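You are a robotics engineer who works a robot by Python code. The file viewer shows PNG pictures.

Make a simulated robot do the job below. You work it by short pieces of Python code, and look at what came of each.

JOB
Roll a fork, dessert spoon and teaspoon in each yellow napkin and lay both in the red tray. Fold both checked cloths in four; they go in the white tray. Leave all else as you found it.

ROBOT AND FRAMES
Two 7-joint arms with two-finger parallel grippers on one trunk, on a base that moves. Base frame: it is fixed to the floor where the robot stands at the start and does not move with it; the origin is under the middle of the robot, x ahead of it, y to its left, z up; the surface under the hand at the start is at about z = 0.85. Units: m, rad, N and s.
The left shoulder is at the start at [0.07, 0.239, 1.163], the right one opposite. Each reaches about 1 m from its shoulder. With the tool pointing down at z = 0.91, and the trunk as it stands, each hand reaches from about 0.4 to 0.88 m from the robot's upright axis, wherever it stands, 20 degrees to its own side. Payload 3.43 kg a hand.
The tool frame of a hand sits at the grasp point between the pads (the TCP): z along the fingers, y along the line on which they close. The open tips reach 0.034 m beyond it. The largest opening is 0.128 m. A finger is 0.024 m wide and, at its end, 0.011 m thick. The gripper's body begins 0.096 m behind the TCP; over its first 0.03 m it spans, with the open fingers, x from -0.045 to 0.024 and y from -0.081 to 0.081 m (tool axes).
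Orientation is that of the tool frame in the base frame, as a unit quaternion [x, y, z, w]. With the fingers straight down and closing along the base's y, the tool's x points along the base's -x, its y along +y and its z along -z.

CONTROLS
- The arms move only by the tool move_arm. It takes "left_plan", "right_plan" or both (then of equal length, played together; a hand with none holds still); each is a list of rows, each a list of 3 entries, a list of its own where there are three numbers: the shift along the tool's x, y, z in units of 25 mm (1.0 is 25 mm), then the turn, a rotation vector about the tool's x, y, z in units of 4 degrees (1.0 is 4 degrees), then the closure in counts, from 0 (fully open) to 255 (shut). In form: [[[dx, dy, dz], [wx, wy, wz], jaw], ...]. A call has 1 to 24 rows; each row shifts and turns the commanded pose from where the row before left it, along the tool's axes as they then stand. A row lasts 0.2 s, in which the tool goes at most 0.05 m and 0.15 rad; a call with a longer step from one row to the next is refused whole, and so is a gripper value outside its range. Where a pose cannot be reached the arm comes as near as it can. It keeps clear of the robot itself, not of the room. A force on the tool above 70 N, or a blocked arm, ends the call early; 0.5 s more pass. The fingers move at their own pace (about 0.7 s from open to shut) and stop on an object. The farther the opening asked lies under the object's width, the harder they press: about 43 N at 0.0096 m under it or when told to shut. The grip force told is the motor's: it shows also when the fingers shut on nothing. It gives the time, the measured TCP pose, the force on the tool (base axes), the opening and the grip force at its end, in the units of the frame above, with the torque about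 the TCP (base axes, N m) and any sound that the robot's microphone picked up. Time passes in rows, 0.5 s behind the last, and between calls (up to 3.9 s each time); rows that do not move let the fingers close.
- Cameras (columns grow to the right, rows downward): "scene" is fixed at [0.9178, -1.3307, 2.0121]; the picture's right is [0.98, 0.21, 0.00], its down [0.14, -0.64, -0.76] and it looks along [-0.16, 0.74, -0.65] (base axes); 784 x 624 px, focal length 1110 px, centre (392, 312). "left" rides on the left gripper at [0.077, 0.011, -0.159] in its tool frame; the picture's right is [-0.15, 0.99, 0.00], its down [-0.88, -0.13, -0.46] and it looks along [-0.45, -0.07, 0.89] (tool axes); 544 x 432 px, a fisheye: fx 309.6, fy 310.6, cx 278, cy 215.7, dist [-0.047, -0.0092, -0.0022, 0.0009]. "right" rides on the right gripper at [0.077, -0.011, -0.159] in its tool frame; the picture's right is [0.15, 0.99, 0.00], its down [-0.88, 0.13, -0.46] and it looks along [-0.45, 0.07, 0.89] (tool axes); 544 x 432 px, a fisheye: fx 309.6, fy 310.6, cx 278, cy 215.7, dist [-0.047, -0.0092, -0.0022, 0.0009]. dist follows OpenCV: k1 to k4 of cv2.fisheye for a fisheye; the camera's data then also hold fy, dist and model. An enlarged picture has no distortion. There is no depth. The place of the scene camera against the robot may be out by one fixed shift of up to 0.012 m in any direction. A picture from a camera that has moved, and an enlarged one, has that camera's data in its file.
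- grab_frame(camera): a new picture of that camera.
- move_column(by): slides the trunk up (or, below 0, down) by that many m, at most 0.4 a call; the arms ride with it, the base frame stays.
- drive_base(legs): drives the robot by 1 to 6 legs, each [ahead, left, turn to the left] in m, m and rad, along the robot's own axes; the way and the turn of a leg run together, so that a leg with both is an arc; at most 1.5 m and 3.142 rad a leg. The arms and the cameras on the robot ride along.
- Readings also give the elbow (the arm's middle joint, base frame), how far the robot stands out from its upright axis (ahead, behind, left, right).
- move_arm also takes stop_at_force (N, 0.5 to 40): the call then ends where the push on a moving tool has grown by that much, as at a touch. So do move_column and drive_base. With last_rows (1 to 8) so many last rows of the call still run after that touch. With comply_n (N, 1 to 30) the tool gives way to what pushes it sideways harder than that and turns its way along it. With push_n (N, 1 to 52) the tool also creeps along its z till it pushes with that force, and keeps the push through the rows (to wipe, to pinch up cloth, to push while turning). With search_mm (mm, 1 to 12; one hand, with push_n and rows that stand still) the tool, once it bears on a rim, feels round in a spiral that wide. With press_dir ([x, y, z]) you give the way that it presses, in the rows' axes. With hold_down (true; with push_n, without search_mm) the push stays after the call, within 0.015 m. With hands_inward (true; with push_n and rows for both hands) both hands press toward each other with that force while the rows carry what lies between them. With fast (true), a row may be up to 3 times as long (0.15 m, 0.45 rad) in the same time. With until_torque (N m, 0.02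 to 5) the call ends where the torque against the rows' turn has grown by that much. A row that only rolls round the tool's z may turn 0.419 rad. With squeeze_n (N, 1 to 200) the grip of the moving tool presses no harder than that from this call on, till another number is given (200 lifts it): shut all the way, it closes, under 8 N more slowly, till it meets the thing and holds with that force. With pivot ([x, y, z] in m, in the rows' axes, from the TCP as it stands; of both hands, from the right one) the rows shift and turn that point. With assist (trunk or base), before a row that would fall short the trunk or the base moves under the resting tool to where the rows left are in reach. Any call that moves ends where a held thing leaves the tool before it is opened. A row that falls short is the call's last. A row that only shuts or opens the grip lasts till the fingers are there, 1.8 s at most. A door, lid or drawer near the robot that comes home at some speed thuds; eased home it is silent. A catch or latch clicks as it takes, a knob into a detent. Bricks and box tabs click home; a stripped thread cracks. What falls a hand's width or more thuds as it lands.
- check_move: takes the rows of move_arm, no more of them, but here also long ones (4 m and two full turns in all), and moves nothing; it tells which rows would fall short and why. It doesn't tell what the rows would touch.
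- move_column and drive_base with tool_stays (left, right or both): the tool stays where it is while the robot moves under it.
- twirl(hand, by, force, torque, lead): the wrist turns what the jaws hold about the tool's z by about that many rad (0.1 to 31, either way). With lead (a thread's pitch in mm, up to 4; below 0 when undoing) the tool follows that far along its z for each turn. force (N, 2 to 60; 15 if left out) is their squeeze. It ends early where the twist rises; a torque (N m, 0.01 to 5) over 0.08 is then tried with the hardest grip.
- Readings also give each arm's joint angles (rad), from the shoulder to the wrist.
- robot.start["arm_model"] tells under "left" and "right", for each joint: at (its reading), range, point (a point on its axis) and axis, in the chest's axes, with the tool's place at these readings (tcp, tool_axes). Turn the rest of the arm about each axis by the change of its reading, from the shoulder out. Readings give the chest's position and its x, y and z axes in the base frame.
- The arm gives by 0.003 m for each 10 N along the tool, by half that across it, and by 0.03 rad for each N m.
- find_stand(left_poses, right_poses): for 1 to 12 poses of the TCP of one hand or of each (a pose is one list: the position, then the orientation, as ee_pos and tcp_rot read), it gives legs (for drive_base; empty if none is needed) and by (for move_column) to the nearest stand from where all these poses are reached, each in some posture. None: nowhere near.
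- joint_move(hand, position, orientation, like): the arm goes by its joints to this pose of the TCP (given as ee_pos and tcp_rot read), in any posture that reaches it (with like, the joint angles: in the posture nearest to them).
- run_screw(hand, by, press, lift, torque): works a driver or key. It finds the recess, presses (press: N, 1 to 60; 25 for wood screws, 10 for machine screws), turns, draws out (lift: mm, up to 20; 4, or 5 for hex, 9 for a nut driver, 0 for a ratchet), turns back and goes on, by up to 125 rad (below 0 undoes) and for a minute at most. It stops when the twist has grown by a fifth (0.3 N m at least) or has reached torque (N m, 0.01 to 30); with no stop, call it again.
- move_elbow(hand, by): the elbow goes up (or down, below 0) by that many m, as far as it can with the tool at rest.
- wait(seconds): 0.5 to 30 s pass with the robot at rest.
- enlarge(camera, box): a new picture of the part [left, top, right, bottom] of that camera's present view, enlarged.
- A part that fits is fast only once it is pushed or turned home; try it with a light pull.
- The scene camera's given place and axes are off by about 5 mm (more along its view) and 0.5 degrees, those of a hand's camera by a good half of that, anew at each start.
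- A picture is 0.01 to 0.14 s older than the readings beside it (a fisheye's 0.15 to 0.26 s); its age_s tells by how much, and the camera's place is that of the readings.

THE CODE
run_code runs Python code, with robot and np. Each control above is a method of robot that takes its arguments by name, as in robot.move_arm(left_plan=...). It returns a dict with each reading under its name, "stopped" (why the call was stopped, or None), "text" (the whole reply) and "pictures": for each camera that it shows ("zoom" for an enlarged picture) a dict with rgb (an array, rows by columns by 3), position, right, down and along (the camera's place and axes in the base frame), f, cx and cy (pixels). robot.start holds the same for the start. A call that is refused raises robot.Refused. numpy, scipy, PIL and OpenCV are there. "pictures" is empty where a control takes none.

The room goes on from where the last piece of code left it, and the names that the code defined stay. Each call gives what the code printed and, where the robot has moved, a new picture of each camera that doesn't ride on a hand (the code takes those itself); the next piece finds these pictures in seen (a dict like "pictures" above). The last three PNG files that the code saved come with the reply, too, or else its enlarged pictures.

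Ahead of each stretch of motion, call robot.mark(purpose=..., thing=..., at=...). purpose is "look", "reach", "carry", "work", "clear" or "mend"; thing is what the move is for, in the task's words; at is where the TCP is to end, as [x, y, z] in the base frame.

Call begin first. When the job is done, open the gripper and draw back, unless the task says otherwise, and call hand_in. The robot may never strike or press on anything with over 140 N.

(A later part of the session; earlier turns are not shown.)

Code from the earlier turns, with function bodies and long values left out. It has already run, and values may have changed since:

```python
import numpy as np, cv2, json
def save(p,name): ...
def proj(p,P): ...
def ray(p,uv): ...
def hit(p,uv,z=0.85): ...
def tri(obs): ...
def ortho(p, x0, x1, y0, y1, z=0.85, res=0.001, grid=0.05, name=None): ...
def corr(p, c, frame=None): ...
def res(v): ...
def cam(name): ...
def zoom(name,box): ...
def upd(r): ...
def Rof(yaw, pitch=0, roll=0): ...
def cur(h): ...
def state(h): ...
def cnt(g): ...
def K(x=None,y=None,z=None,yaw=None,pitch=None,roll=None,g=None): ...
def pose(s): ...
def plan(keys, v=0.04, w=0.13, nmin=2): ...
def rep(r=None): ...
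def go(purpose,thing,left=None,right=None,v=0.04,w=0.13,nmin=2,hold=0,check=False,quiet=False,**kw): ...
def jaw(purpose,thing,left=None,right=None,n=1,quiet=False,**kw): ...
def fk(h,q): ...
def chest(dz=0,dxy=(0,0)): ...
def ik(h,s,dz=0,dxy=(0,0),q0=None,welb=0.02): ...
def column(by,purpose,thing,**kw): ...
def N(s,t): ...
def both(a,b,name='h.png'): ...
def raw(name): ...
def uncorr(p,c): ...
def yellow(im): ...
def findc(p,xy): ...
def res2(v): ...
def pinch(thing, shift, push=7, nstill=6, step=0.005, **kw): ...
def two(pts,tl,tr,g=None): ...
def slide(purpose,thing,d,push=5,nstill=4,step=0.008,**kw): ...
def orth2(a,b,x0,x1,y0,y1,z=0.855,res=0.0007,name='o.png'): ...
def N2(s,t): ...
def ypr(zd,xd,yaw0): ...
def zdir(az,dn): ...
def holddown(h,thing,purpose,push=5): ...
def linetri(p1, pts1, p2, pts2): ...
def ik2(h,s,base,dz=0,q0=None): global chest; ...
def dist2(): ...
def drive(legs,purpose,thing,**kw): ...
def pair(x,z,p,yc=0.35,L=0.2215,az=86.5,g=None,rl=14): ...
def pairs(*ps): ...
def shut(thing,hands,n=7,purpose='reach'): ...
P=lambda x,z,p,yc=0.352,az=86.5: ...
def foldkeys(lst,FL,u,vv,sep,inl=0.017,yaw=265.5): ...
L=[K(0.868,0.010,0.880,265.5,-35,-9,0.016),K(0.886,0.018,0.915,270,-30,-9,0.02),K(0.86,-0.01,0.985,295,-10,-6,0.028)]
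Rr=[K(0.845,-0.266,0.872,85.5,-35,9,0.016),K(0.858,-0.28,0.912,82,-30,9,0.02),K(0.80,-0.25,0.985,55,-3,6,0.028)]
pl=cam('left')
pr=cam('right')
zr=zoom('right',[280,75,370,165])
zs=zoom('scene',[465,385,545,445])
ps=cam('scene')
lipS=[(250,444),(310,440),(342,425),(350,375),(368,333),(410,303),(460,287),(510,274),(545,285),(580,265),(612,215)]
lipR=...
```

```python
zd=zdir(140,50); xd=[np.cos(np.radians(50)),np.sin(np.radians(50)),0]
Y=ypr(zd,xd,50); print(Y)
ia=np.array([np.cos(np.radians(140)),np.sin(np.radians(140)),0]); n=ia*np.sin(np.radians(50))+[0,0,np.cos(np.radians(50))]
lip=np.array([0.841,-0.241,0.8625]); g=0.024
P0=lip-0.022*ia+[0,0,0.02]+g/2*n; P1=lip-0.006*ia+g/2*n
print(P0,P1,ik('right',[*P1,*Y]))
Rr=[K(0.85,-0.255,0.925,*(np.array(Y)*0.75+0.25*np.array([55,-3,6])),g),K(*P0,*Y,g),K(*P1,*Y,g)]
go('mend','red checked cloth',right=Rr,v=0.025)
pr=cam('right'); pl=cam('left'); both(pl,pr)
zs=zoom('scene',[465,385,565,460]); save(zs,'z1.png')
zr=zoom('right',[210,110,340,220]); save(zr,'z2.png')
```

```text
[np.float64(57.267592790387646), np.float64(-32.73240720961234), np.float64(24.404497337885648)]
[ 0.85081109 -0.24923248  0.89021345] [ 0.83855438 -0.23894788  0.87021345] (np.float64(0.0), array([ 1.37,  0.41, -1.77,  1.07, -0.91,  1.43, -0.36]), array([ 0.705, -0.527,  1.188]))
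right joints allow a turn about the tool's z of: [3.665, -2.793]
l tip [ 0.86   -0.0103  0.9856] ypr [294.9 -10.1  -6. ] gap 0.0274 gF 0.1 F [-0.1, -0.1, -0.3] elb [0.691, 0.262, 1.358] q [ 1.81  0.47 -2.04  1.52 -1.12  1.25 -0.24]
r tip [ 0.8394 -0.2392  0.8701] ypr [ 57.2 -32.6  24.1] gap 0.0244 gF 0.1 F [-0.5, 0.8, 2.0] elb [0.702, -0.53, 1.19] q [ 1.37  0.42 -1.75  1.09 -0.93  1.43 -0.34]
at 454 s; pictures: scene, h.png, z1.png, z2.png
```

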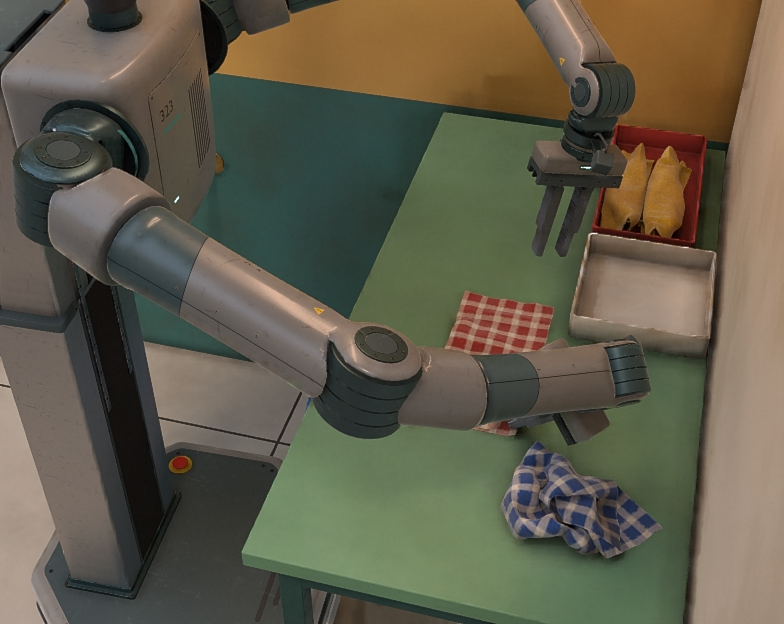

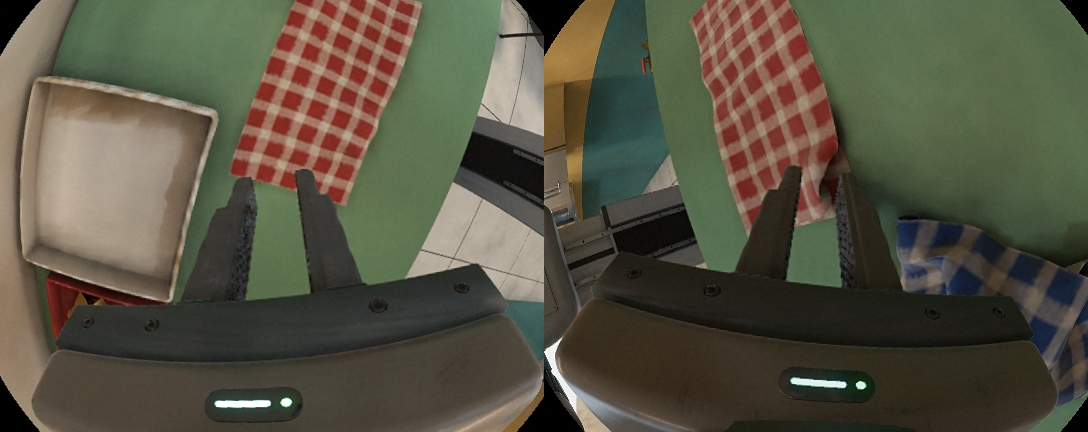

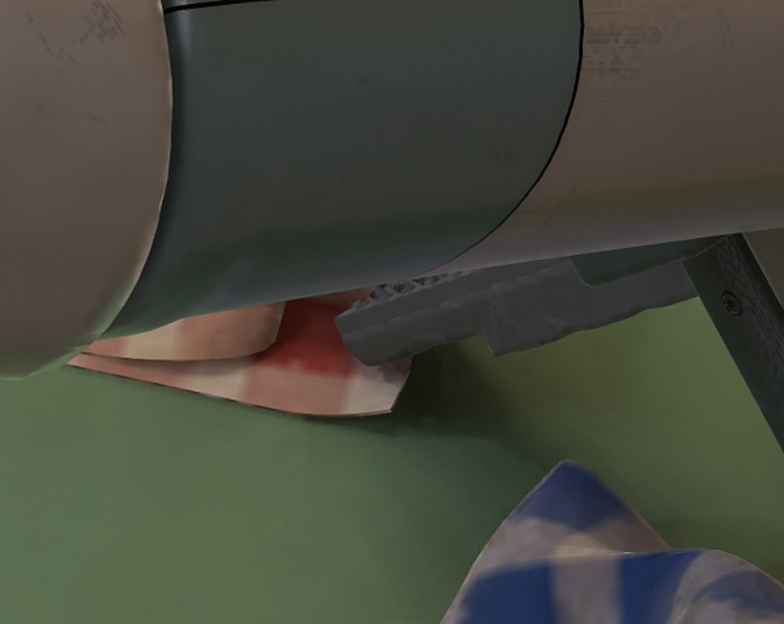

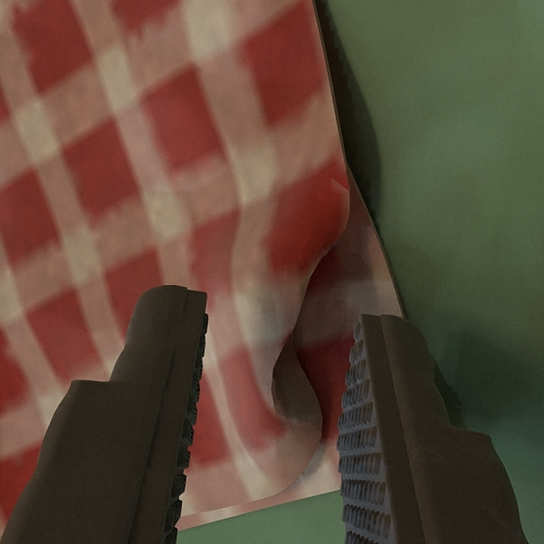

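```python
P2=lip+0.013*ia+g/2*n+[0,0,-0.001]
go('mend','red checked cloth',right=[K(*(P1+0.008*ia+[0,0,-0.002])),K(*P2)],v=0.008,quiet=True)
zr=zoom('right',[210,110,340,220]); save(zr,'z1.png')
P3=P2-0.009*n+0.003*ia
go('mend','red checked cloth',right=[K(*P3,g=0.0)],nmin=4,hold=3)
zr=zoom('right',[210,110,340,220]); save(zr,'z2.png')
```

```text
right joints allow a turn about the tool's z of: [3.665, -2.793]
l tip [ 0.8602 -0.0103  0.9854] ypr [294.9 -10.1  -6. ] gap 0.0274 gF 0.0 F [0.0, -0.3, -0.2] elb [0.691, 0.262, 1.358] q [ 1.81  0.47 -2.04  1.52 -1.12  1.25 -0.24]
r tip [ 0.8269 -0.2287  0.8633] ypr [ 57.3 -32.8  24.5] gap 0.002 gF 43.4 F [-0.8, 0.3, 1.3] elb [0.7, -0.533, 1.185] q [ 1.35  0.43 -1.75  1.14 -0.94  1.4  -0.31]
at 457 s; pictures: scene, z1.png, z2.png
```

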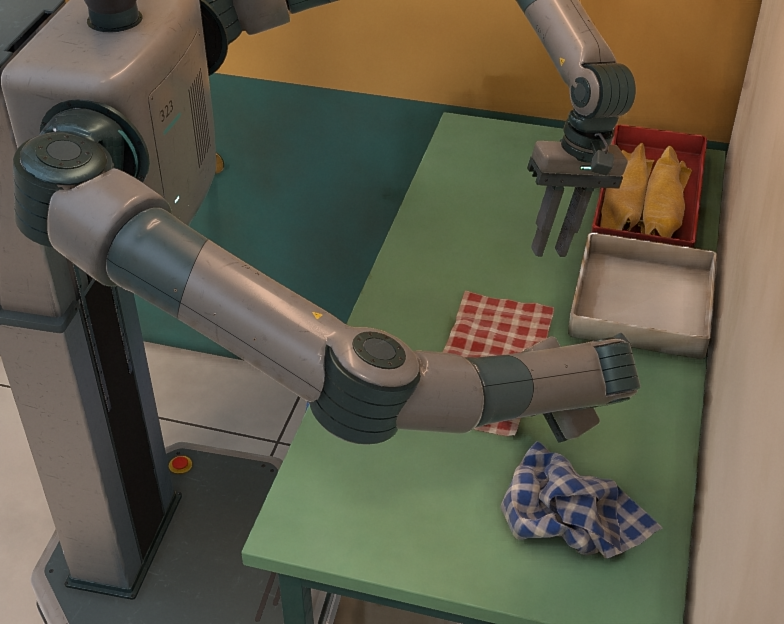

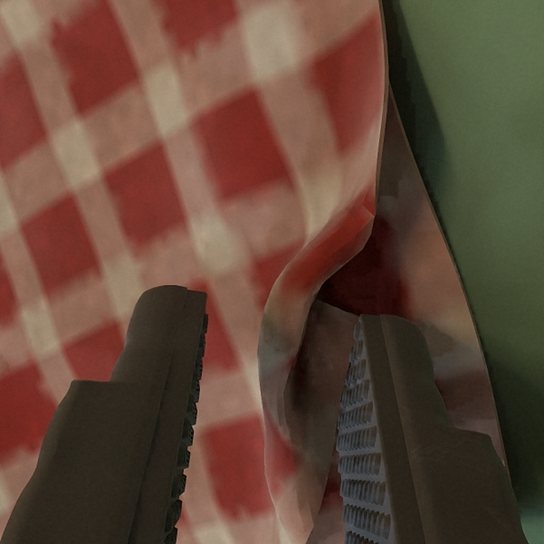

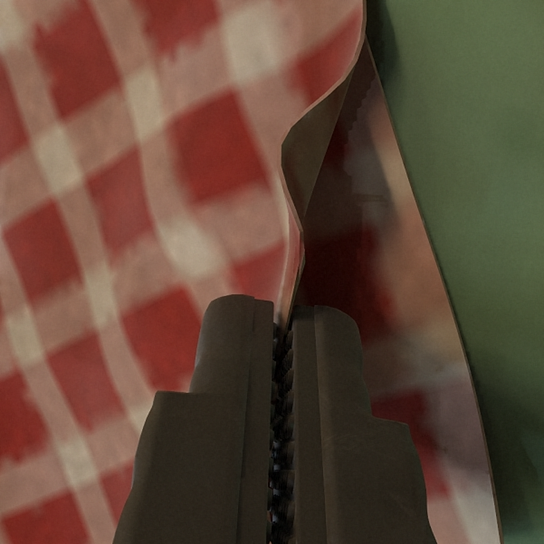

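```python
xd=[np.cos(np.radians(53)),np.sin(np.radians(53)),0]
Rr=[K(0.812,-0.219,0.900,*ypr(zdir(141,62),xd,53)),K(0.769,-0.189,0.922,*ypr(zdir(143,88),xd,53)),K(0.728,-0.160,0.900,*ypr(zdir(-37,72),xd,53)),K(0.712,-0.149,0.870,*ypr(zdir(-37,62),xd,53))]
L=[K(0.875,0.0,0.99,315,-12,-8,0.02),K(0.885,-0.0,0.985,335,-14,-9,0.012),K(0.875,-0.015,0.975,355,-17,-10,0.004),K(0.86,-0.03,0.96,375,-20,-10,0.0)]
go('mend','red checked cloth',left=L,right=Rr,check=True,v=0.03)
go('mend','red checked cloth',left=L,right=Rr,v=0.03)
pr=cam('right'); pl=cam('left'); both(pl,pr)
orth2(pl,pr,0.62,0.92,-0.3,0.06,0.857,0.0006)
```

```text
13 rows; every row is in reach
left joints allow a turn about the tool's z of: [4.014, -2.269] | right joints allow a turn about the tool's z of: [1.92, -3.491]
l tip [ 0.8602 -0.0291  0.9598] ypr [375.3 -20.3 -10.3] gap 0.0 gF 32.9 F [0.1, -0.6, -0.5] elb [0.709, 0.217, 1.348] q [ 1.79  0.35 -2.19  1.31 -0.81  1.26  0.95]
r tip [ 0.7121 -0.1489  0.8693] ypr [ 56.2  23.  -16.8] gap 0.002 gF 42.8 F [0.7, -1.3, 0.0] elb [0.728, -0.311, 1.315] q [ 1.71 -0.11 -2.21  2.03 -1.91  1.4   1.3 ]
at 461 s; pictures: scene, h.png, o.png
```

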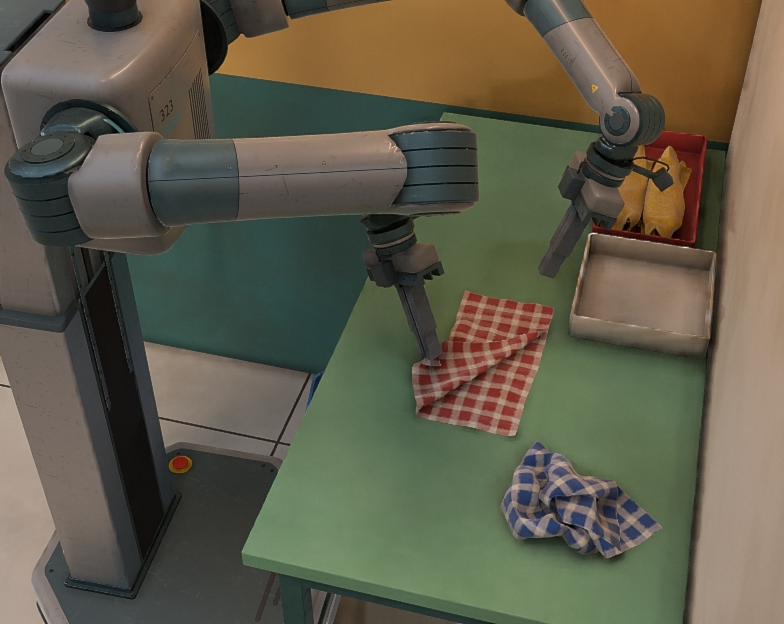

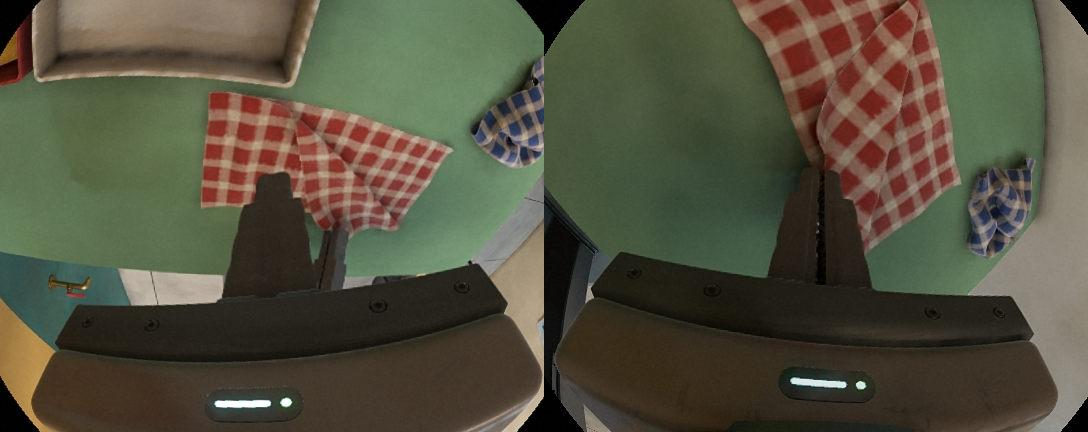

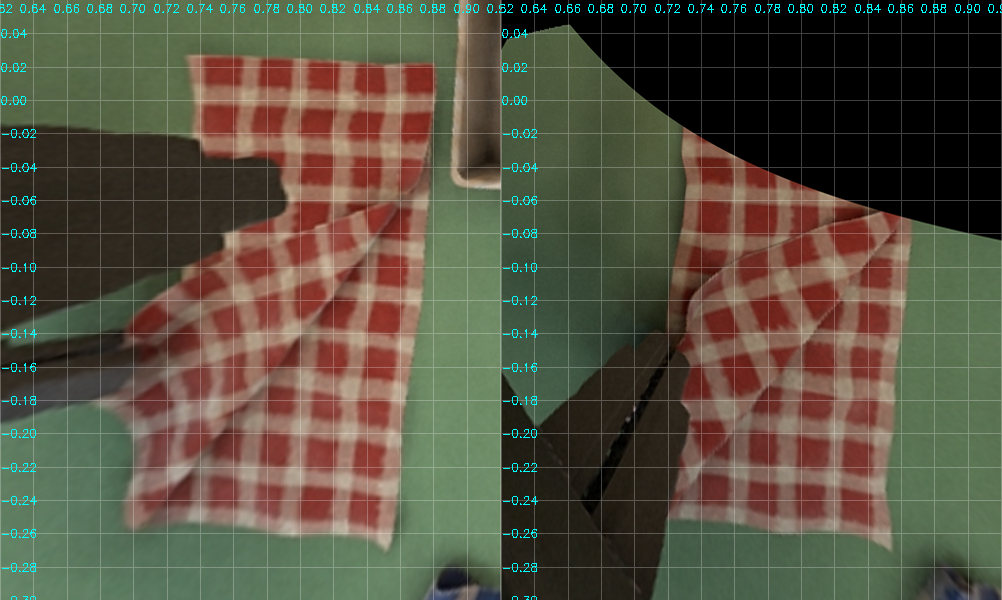

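```python
p,R=cur('right'); ny=R[:,1]*np.sign(R[2,1]); print(ny)
s=state('right')
P=s[:3]+0.012*ny
go('mend','red checked cloth',right=[K(*P,g=0.03),K(*(P-0.03*R[:,2]+[-0.004,0.003,0]),g=0.03)],v=0.012,nmin=5)
pr=cam('right'); pl=cam('left'); both(pl,pr)
zs=zoom('scene',[385,325,485,425]); save(zs,'z1.png')
zr=zoom('right',[210,100,350,240]); zl=zoom('left',[280,150,420,290]); both(zl,zr,'z2.png')
```

```text
[ 0.70197894 -0.53271114  0.47269906]
right joints allow a turn about the tool's z of: [1.92, -4.363]
l tip [ 0.8602 -0.029   0.96  ] ypr [375.3 -20.3 -10.3] gap 0.0 gF 33.3 F [0.4, -0.6, -0.5] elb [0.709, 0.217, 1.348] q [ 1.79  0.35 -2.19  1.31 -0.81  1.26  0.95]
r tip [ 0.7049 -0.1439  0.9018] ypr [ 56.2  22.9 -16.8] gap 0.03 gF 0.1 F [1.5, -0.5, -0.1] elb [0.724, -0.309, 1.342] q [ 1.77 -0.12 -2.15  2.07 -1.84  1.42  1.3 ]
at 462 s; pictures: scene, h.png, z1.png, z2.png
```

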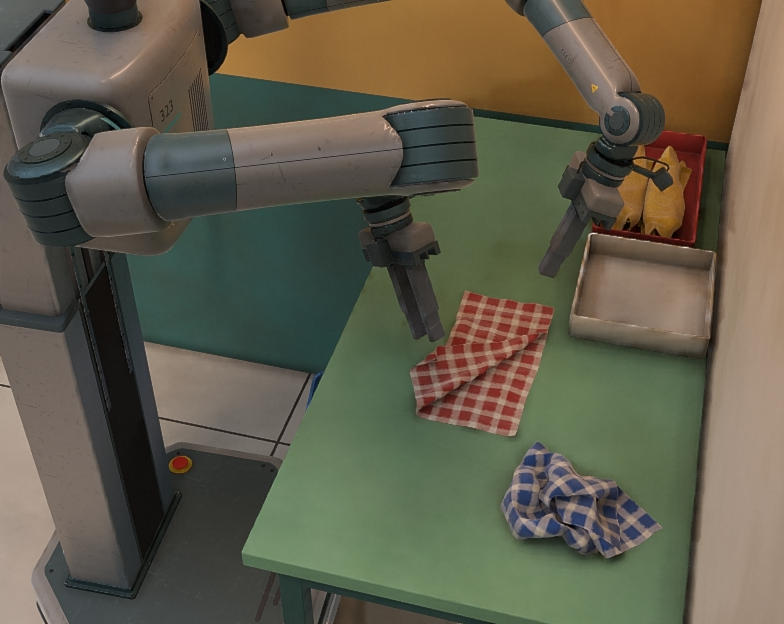

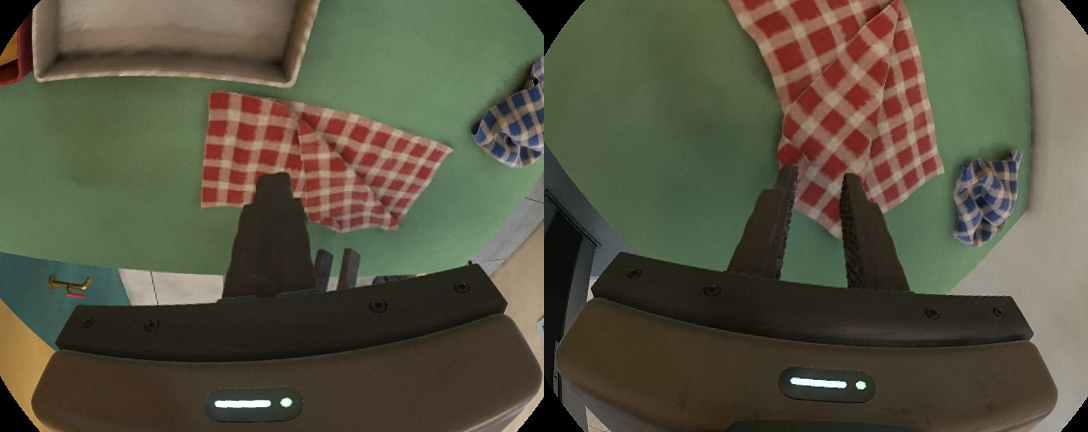

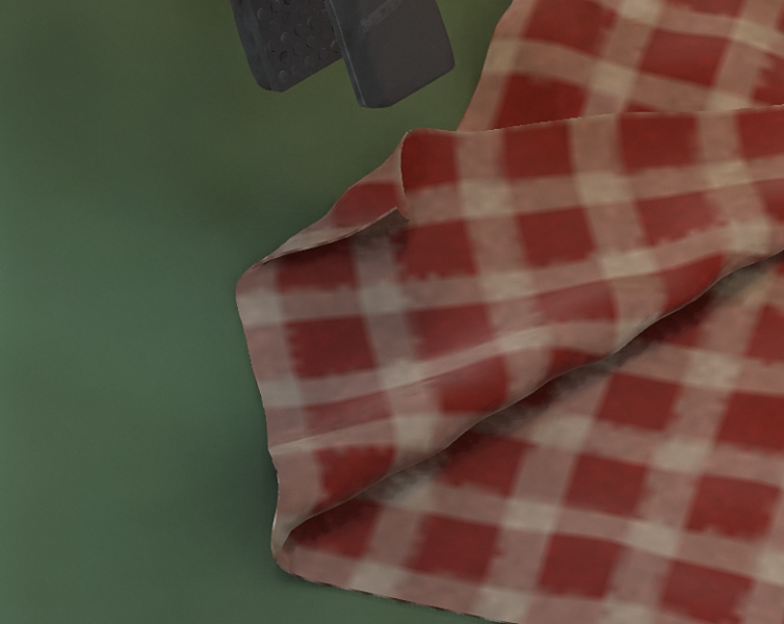

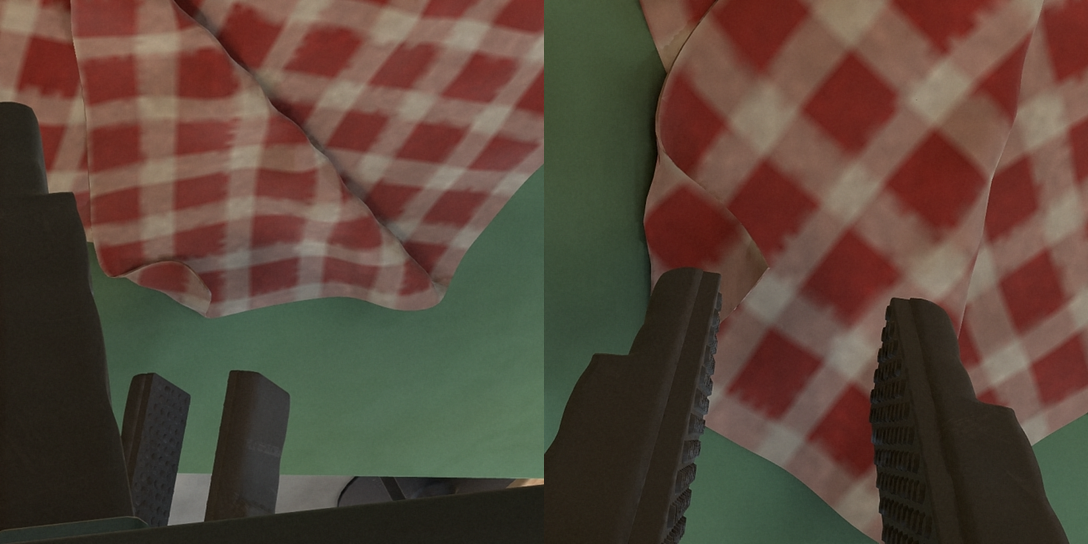

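```python
print('tip',tri([(zs,(398,208)),(zr,(224,268))]))
T=tri([(zs,(398,208)),(zr,(224,268))])[0]; print(proj(zl,T))
print('E1 end',tri([(zs,(408,130)),(zr,(113,125))]), tri([(zs,(408,130)),(zl,(106,272))]))
print('E2 end',tri([(zs,(238,290)),(zl,(208,317))]))
for a,b in [((380,285),(240,258)),((492,200),(158,240)),((597,187),(160,183))]:
    print(tri([(zs,a),(zl,b)]))
ps=cam('scene')
orth2(zs,zr,0.66,0.80,-0.22,-0.08,0.857,0.0003)
```

```text
tip (array([ 0.71764123, -0.14911585,  0.86591485]), [np.float64(0.0013160733091352112), np.float64(0.0013160733091352275)])
[207.94217266 283.62579351]
E1 end (array([ 0.71417028, -0.1124447 ,  0.85752665]), [np.float64(0.0008347092466590661), np.float64(0.0008347092466591327)]) (array([ 0.71464049, -0.11217213,  0.85803028]), [np.float64(0.0005192752371804413), np.float64(0.0005192752371803788)])
E2 end (array([ 0.68210176, -0.16656276,  0.85065183]), [np.float64(0.002138889541723199), np.float64(0.0021388895417230875)])
(array([ 0.71825008, -0.16468411,  0.85429009]), [np.float64(0.0008899130947694701), np.float64(0.0008899130947693725)])
(array([ 0.73599886, -0.12808796,  0.85690608]), [np.float64(0.003926397300860068), np.float64(0.0039263973008600815)])
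(array([ 0.76164367, -0.12013415,  0.85666425]), [np.float64(0.002019710887720295), np.float64(0.0020197108877203244)])
at 462 s; pictures: o.png
```

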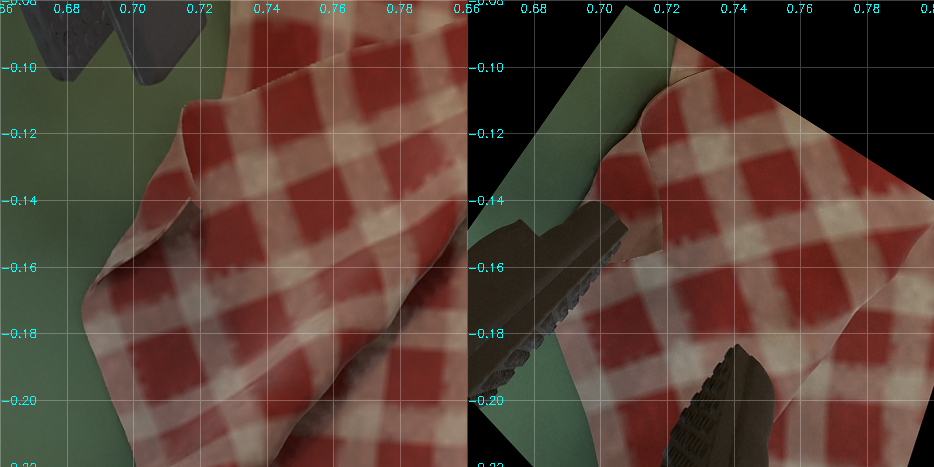

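```python
az=153; dn=54
xd=[np.cos(np.radians(az-90)),np.sin(np.radians(az-90)),0]; Y=ypr(zdir(az,dn),xd,60); print(Y)
ia=np.array([np.cos(np.radians(az)),np.sin(np.radians(az)),0]); n=ia*np.sin(np.radians(dn))+[0,0,np.cos(np.radians(dn))]
tipc=np.array([0.7185,-0.1465,0.8605]); g=0.026
P0=tipc-0.016*ia+[0,0,0.022]+g/2*n; P1=tipc-0.006*ia+g/2*n
Rr=[K(0.715,-0.148,0.91,*ypr(zdir(az,88),xd,60),g),K(*P0,*Y,g),K(*P1,*Y,g)]
go('mend','red checked cloth',right=Rr,check=True,v=0.025)
go('mend','red checked cloth',right=Rr,v=0.025)
zr=zoom('right',[210,110,340,220]); zl=zoom('left',[280,150,420,290]); both(zl,zr,'z2.png')
zs=zoom('scene',[385,325,485,425]); save(zs,'z1.png')
```

```text
[np.float64(67.59782107892684), np.float64(-32.91716782554363), np.float64(15.47684494585637)]
11 rows; every row is in reach
right joints allow a turn about the tool's z of: [3.665, -2.967]
l tip [ 0.8607 -0.0306  0.9603] ypr [375.3 -20.2 -10.1] gap 0.0 gF 33.1 F [-0.1, -0.3, -0.3] elb [0.709, 0.217, 1.348] q [ 1.79  0.35 -2.19  1.31 -0.81  1.26  0.95]
r tip [ 0.7143 -0.1449  0.8684] ypr [ 67.7 -32.9  15.3] gap 0.0269 gF 0.0 F [-1.2, 0.5, 1.5] elb [0.714, -0.503, 1.207] q [ 1.42  0.35 -1.86  1.53 -1.04  1.22 -0.11]
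at 465 s; pictures: scene, z2.png, z1.png
```

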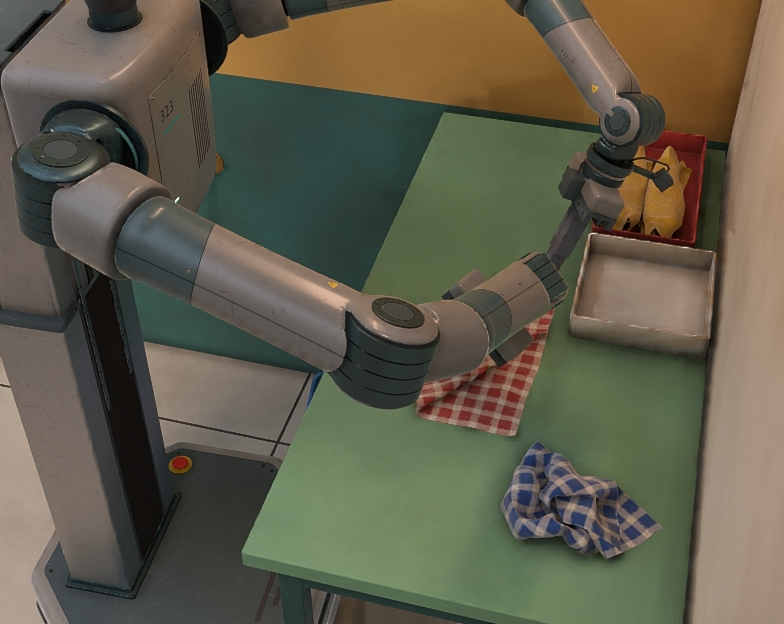

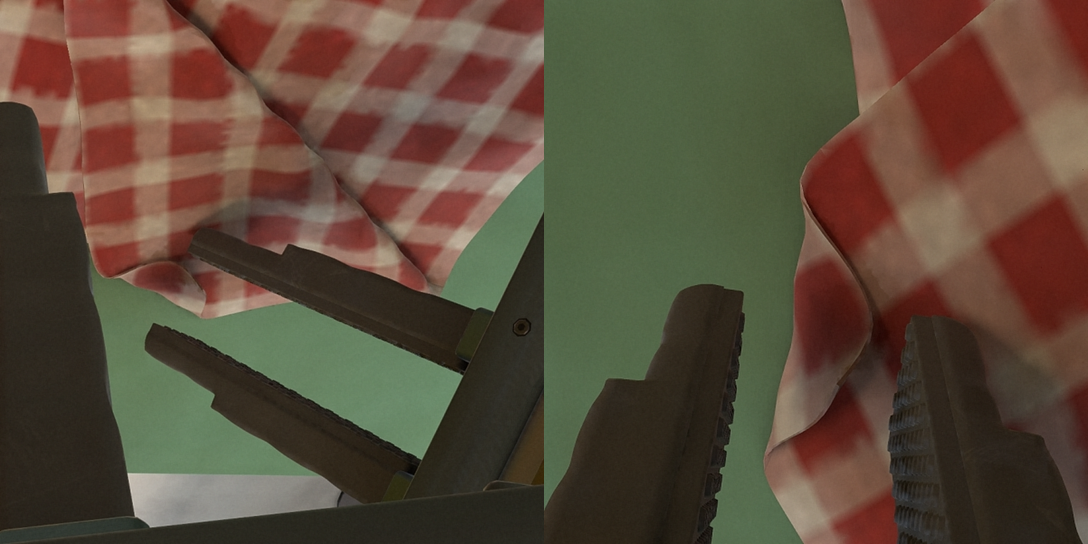

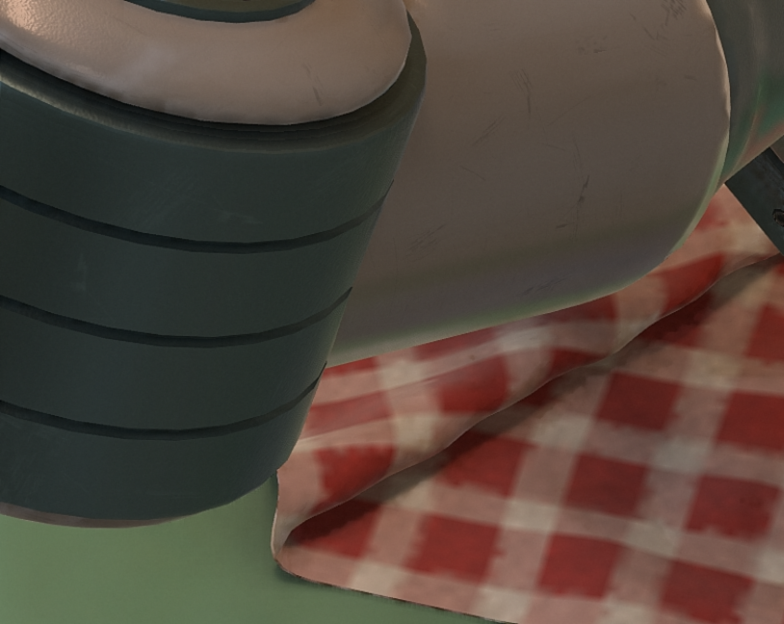

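```python
P2=P1+0.019*ia+[0,0,0.0005]
go('mend','red checked cloth',right=[K(*P2)],v=0.005,quiet=True)
zr=zoom('right',[210,110,340,220]); zl=zoom('left',[280,150,420,290]); both(zl,zr,'z2.png')
```

```text
at 466 s; pictures: scene, z2.png
```

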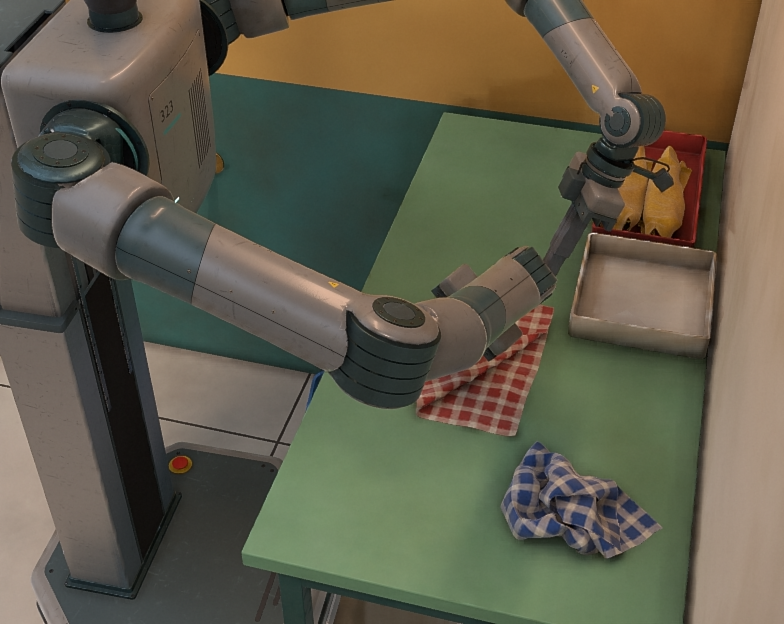

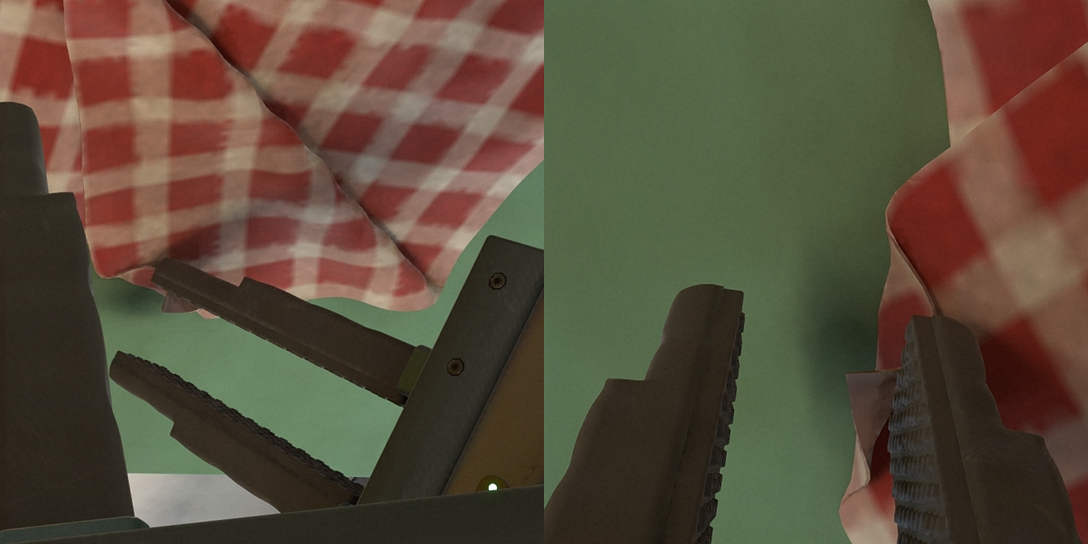

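```python
print(tri([(zr,(303,373)),(zl,(163,311))])); print(state('right'))
zr=zoom('right',[265,150,325,230]); zl=zoom('left',[300,205,350,245]); both(zl,zr,'z2.png')
```

```text
(array([ 0.70443299, -0.1372447 ,  0.86773624]), [np.float64(0.0003040357638576749), np.float64(0.0003040357638577091)])
[ 6.97986716e-01 -1.35745982e-01  8.68758895e-01  6.76997522e+01
 -3.28943440e+01  1.52691381e+01  2.60000000e-02]
at 466 s; pictures: z2.png
```

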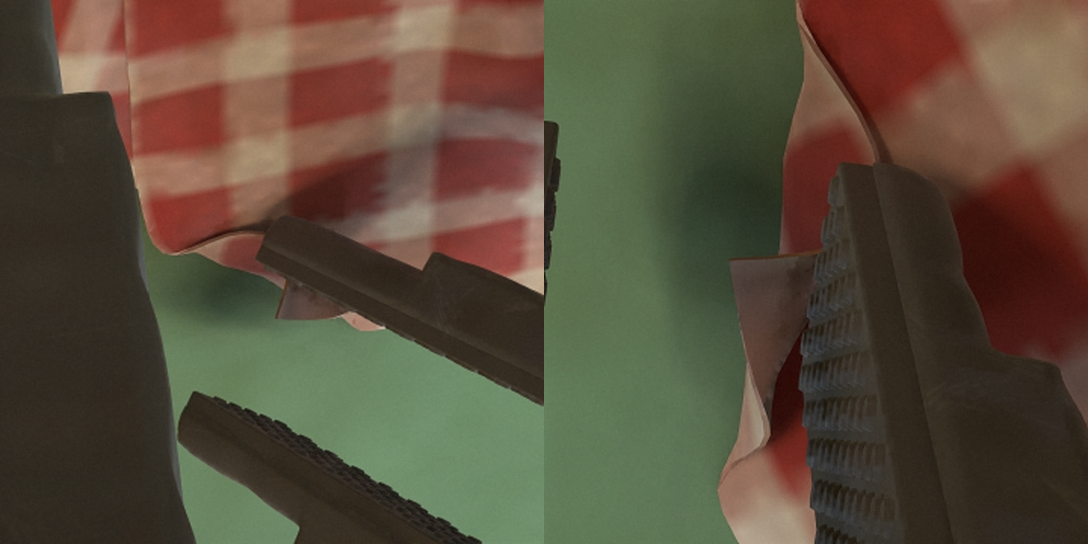

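```python
P3=P2-0.008*n+0.002*zdir(az,dn)
go('mend','red checked cloth',right=[K(*P3,g=0.0)],nmin=4,hold=3,quiet=True)
go('mend','red checked cloth',right=[K(*(P3+[0.004,-0.002,0.03]))],v=0.012)
zr=zoom('right',[210,110,340,220]); zl=zoom('left',[280,170,420,310]); both(zl,zr,'z2.png')
```

```text
right joints allow a turn about the tool's z of: [3.665, -2.967]
l tip [ 0.8608 -0.0307  0.96  ] ypr [375.3 -20.2 -10.1] gap 0.0 gF 33.5 F [0.0, -0.6, -0.5] elb [0.71, 0.216, 1.348] q [ 1.79  0.35 -2.19  1.3  -0.81  1.26  0.95]
r tip [ 0.7057 -0.1404  0.8918] ypr [ 67.7 -33.   15.2] gap 0.0 gF 33.7 F [-0.9, 0.4, 1.3] elb [0.716, -0.505, 1.224] q [ 1.46  0.36 -1.86  1.58 -1.02  1.22 -0.06]
at 469 s; pictures: scene, z2.png
```

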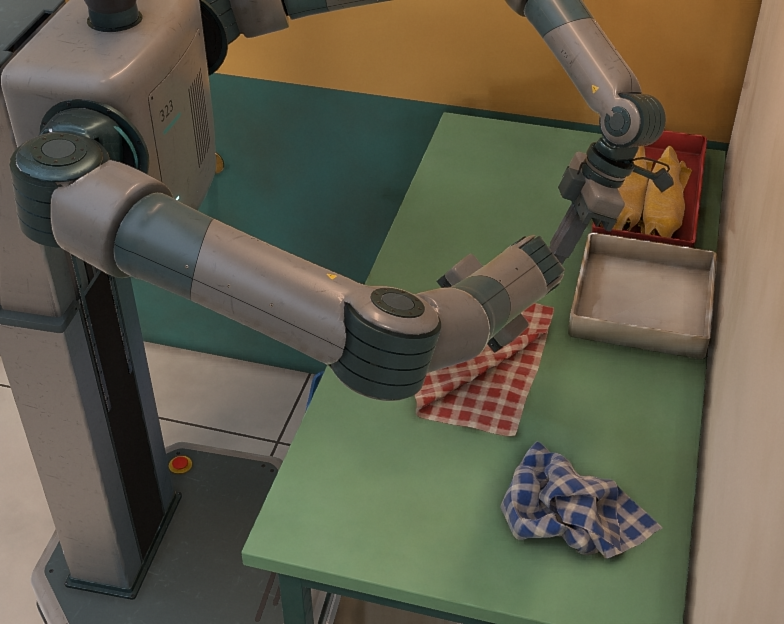

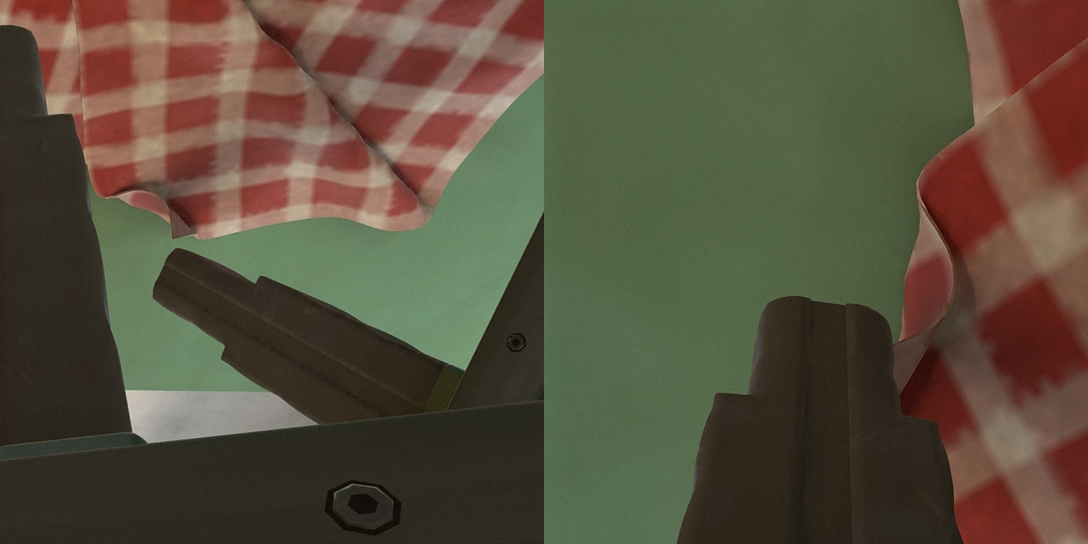

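```python
zr=zoom('right',[275,135,325,215]); zl=zoom('left',[298,205,343,245]); both(zl,zr,'z2.png')
print(zr['rgb'].shape,zl['rgb'].shape)
```

```text
(544, 544, 3) (544, 544, 3)
at 469 s; pictures: z2.png
```

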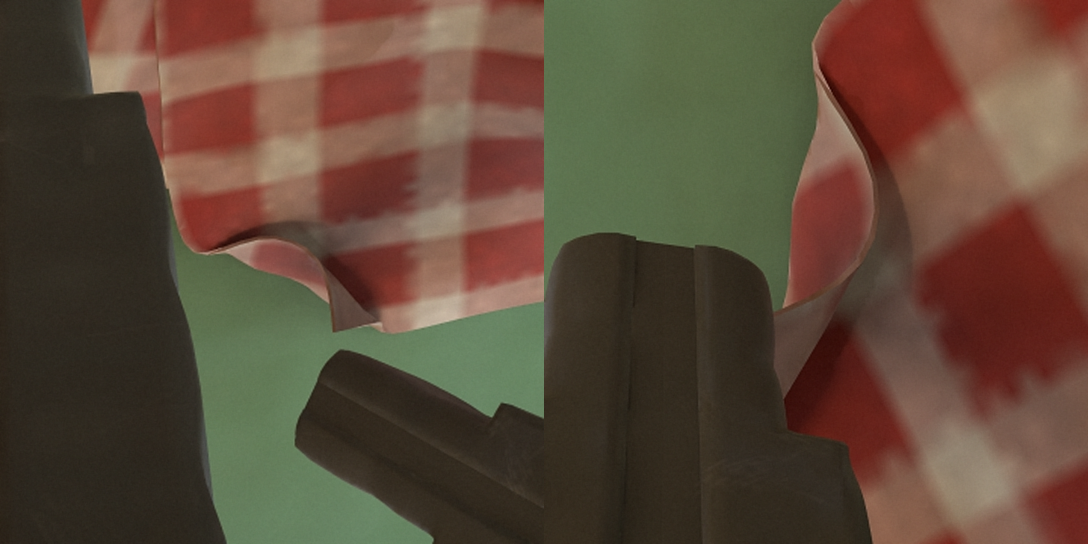

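```python
print(linetri(zl,[(215,250),(240,241),(270,238),(300,245),(322,262),(328,290),(333,330)],zr,[(272,55),(290,100),(320,150),(331,200),(325,250),(295,285),(235,312),(170,330)]))
```

```text
[[ 0.7153 -0.1158  0.8605  1.1809]
 [ 0.7147 -0.1217  0.8575  0.0753]
 [ 0.7175 -0.1268  0.859   0.2601]
 [ 0.7196 -0.1316  0.8625  0.1214]
 [ 0.7234 -0.1331  0.87    0.5583]
 [ 0.7068 -0.1413  0.863   0.7453]
 [ 0.7034 -0.1416  0.8705  0.3503]]
at 469 s; pictures: none, as the robot has not moved
```

```python
dn=75; Y=ypr(zdir(az,dn),xd,60); n=ia*np.sin(np.radians(dn))+[0,0,np.cos(np.radians(dn))]
A0=np.array([0.726,-0.152,0.857]); A1=np.array([0.700,-0.139,0.8565]); g=0.037
go('mend','red checked cloth',right=[K(*(A0+g/2*n+[0.003,-0.0015,0.03]),*Y,g),K(*(A0+g/2*n),*Y,g)],v=0.015,quiet=True)
zr=zoom('right',[210,110,340,220]); zl=zoom('left',[280,170,400,270]); both(zl,zr,'z1.png')
g2=0.016
go('mend','red checked cloth',right=[K(*(A1-0.009*ia+g2/2*n),*Y,g2)],nmin=5,hold=1,quiet=True)
zr=zoom('right',[210,110,340,220]); zl=zoom('left',[280,170,400,270]); both(zl,zr,'z2.png')
```

```text
at 473 s; pictures: scene, z1.png, z2.png
```

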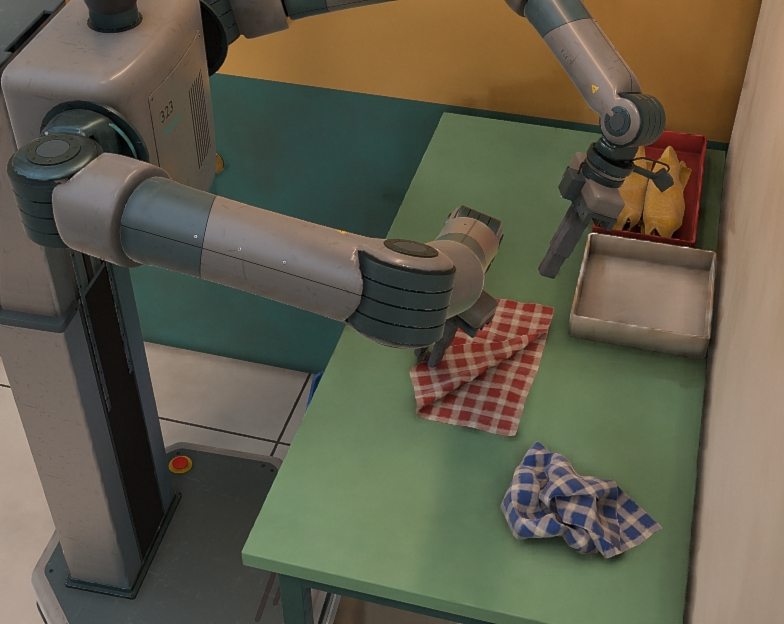

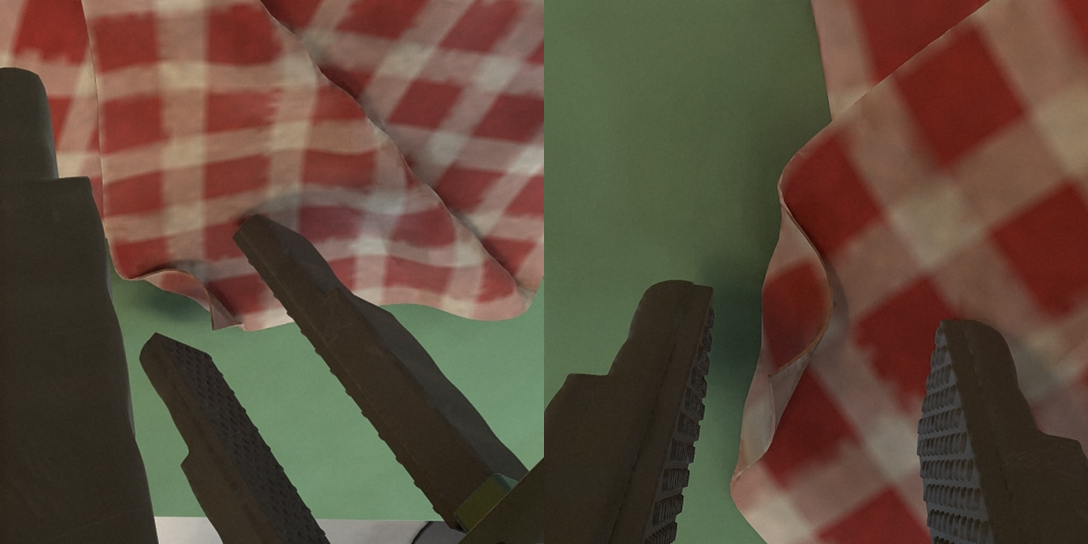

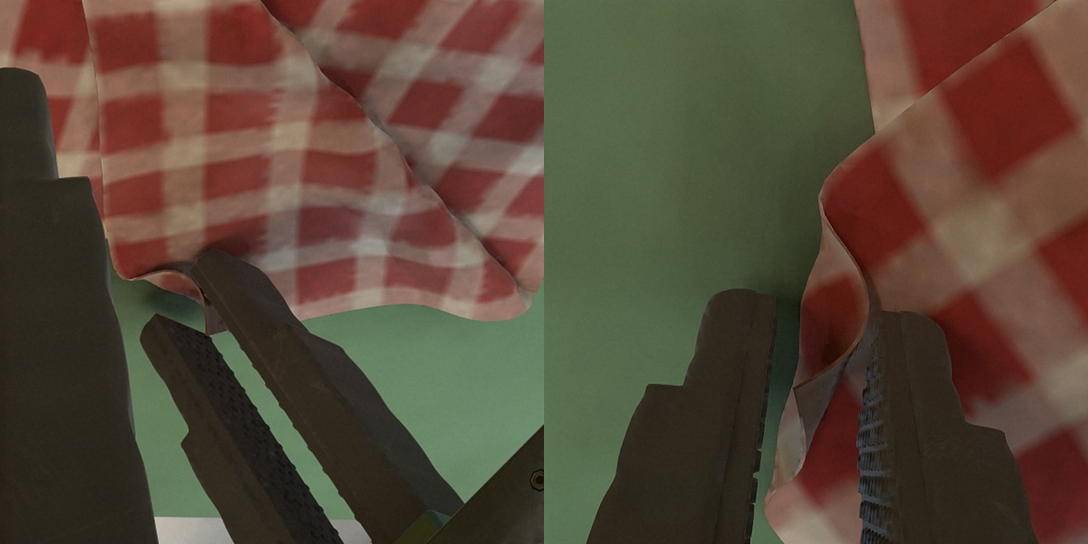

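```python
C=A1+0.001*n+[0,0,-0.0012]
go('mend','red checked cloth',right=[K(*C,g=0.0)],nmin=4,hold=3)
go('mend','red checked cloth',right=[K(*(C+[0.002,-0.001,0.03]))],v=0.012)
zr=zoom('right',[210,110,340,220]); zl=zoom('left',[280,170,420,310]); both(zl,zr,'z2.png')
```

```text
right joints allow a turn about the tool's z of: [2.967, -3.316]
l tip [ 0.8608 -0.0305  0.9601] ypr [375.3 -20.2 -10.1] gap 0.0 gF 33.1 F [0.2, -0.8, -0.7] elb [0.709, 0.217, 1.347] q [ 1.79  0.35 -2.18  1.31 -0.81  1.27  0.95]
r tip [ 0.699  -0.1386  0.856 ] ypr [ 63.8 -13.5   6.9] gap 0.0018 gF 6.7 F [0.4, 0.5, 1.3] elb [0.727, -0.474, 1.268] q [ 1.58  0.28 -2.03  1.83 -1.42  1.02  0.35]
right joints allow a turn about the tool's z of: [2.967, -3.316]
l tip [ 0.8607 -0.0305  0.9601] ypr [375.3 -20.2 -10.1] gap 0.0 gF 33.8 F [0.3, -0.8, -0.7] elb [0.709, 0.217, 1.347] q [ 1.79  0.35 -2.18  1.3  -0.81  1.27  0.95]
r tip [ 0.7006 -0.139   0.8852] ypr [ 63.8 -13.4   6.9] gap 0.0018 gF 6.7 F [-0.2, 0.0, 0.6] elb [0.726, -0.479, 1.286] q [ 1.63  0.29 -2.    1.86 -1.38  1.05  0.36]
at 480 s; pictures: scene, z2.png
```

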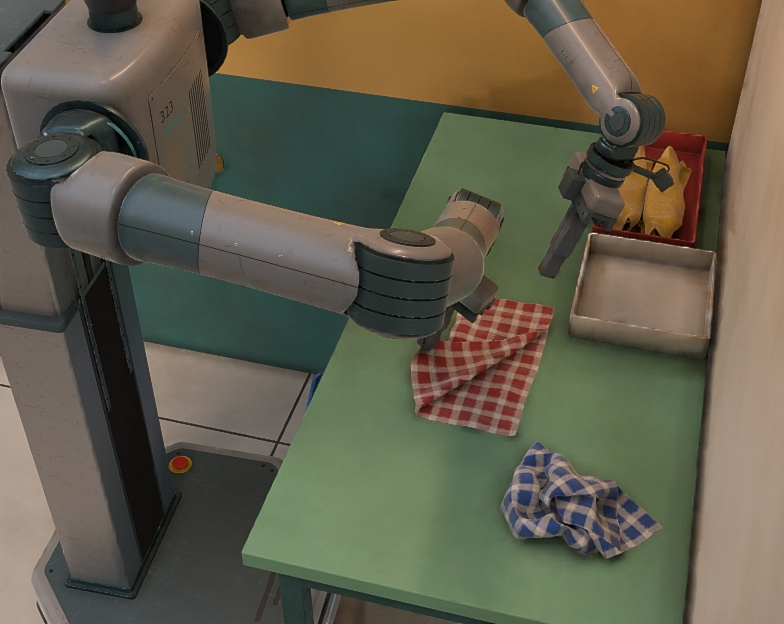

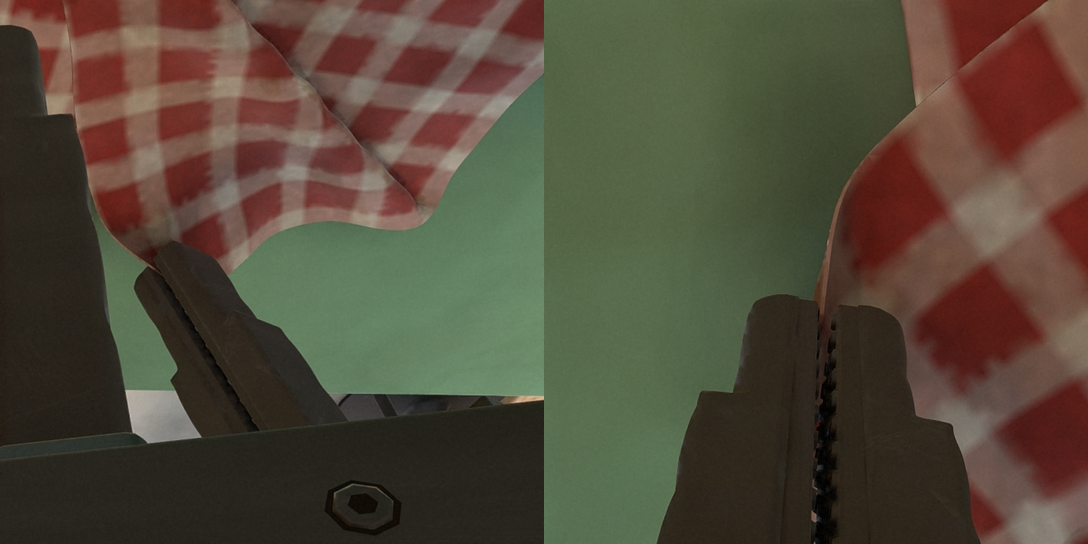

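```python
def Yd(az,dn,y0=50): return ypr(zdir(az,dn),[np.cos(np.radians(az-90)),np.sin(np.radians(az-90)),0],y0)
Rr=[K(0.727,-0.156,0.928,*Yd(150,78)),K(0.775,-0.192,0.944,*Yd(146,75)),K(0.822,-0.234,0.915,*Yd(141,68)),K(0.838,-0.250,0.880,*Yd(137,64))]
go('mend','red checked cloth',right=Rr,v=0.025)
pr=cam('right'); pl=cam('left'); both(pl,pr)
orth2(pl,pr,0.66,0.96,-0.3,0.06,0.857,0.0006)
```

```text
right joints allow a turn about the tool's z of: [3.491, -2.967]
l tip [ 0.8608 -0.0312  0.9601] ypr [375.3 -20.2 -10.1] gap 0.0 gF 32.9 F [0.3, -1.0, -0.5] elb [0.709, 0.217, 1.347] q [ 1.79  0.35 -2.18  1.31 -0.81  1.27  0.95]
r tip [ 0.839  -0.2498  0.8806] ypr [ 50.3 -19.6  17.3] gap 0.0018 gF 6.3 F [0.5, 0.0, 1.0] elb [0.699, -0.558, 1.244] q [ 1.51  0.48 -1.89  1.38 -1.08  1.22 -0.09]
at 483 s; pictures: scene, h.png, o.png
```

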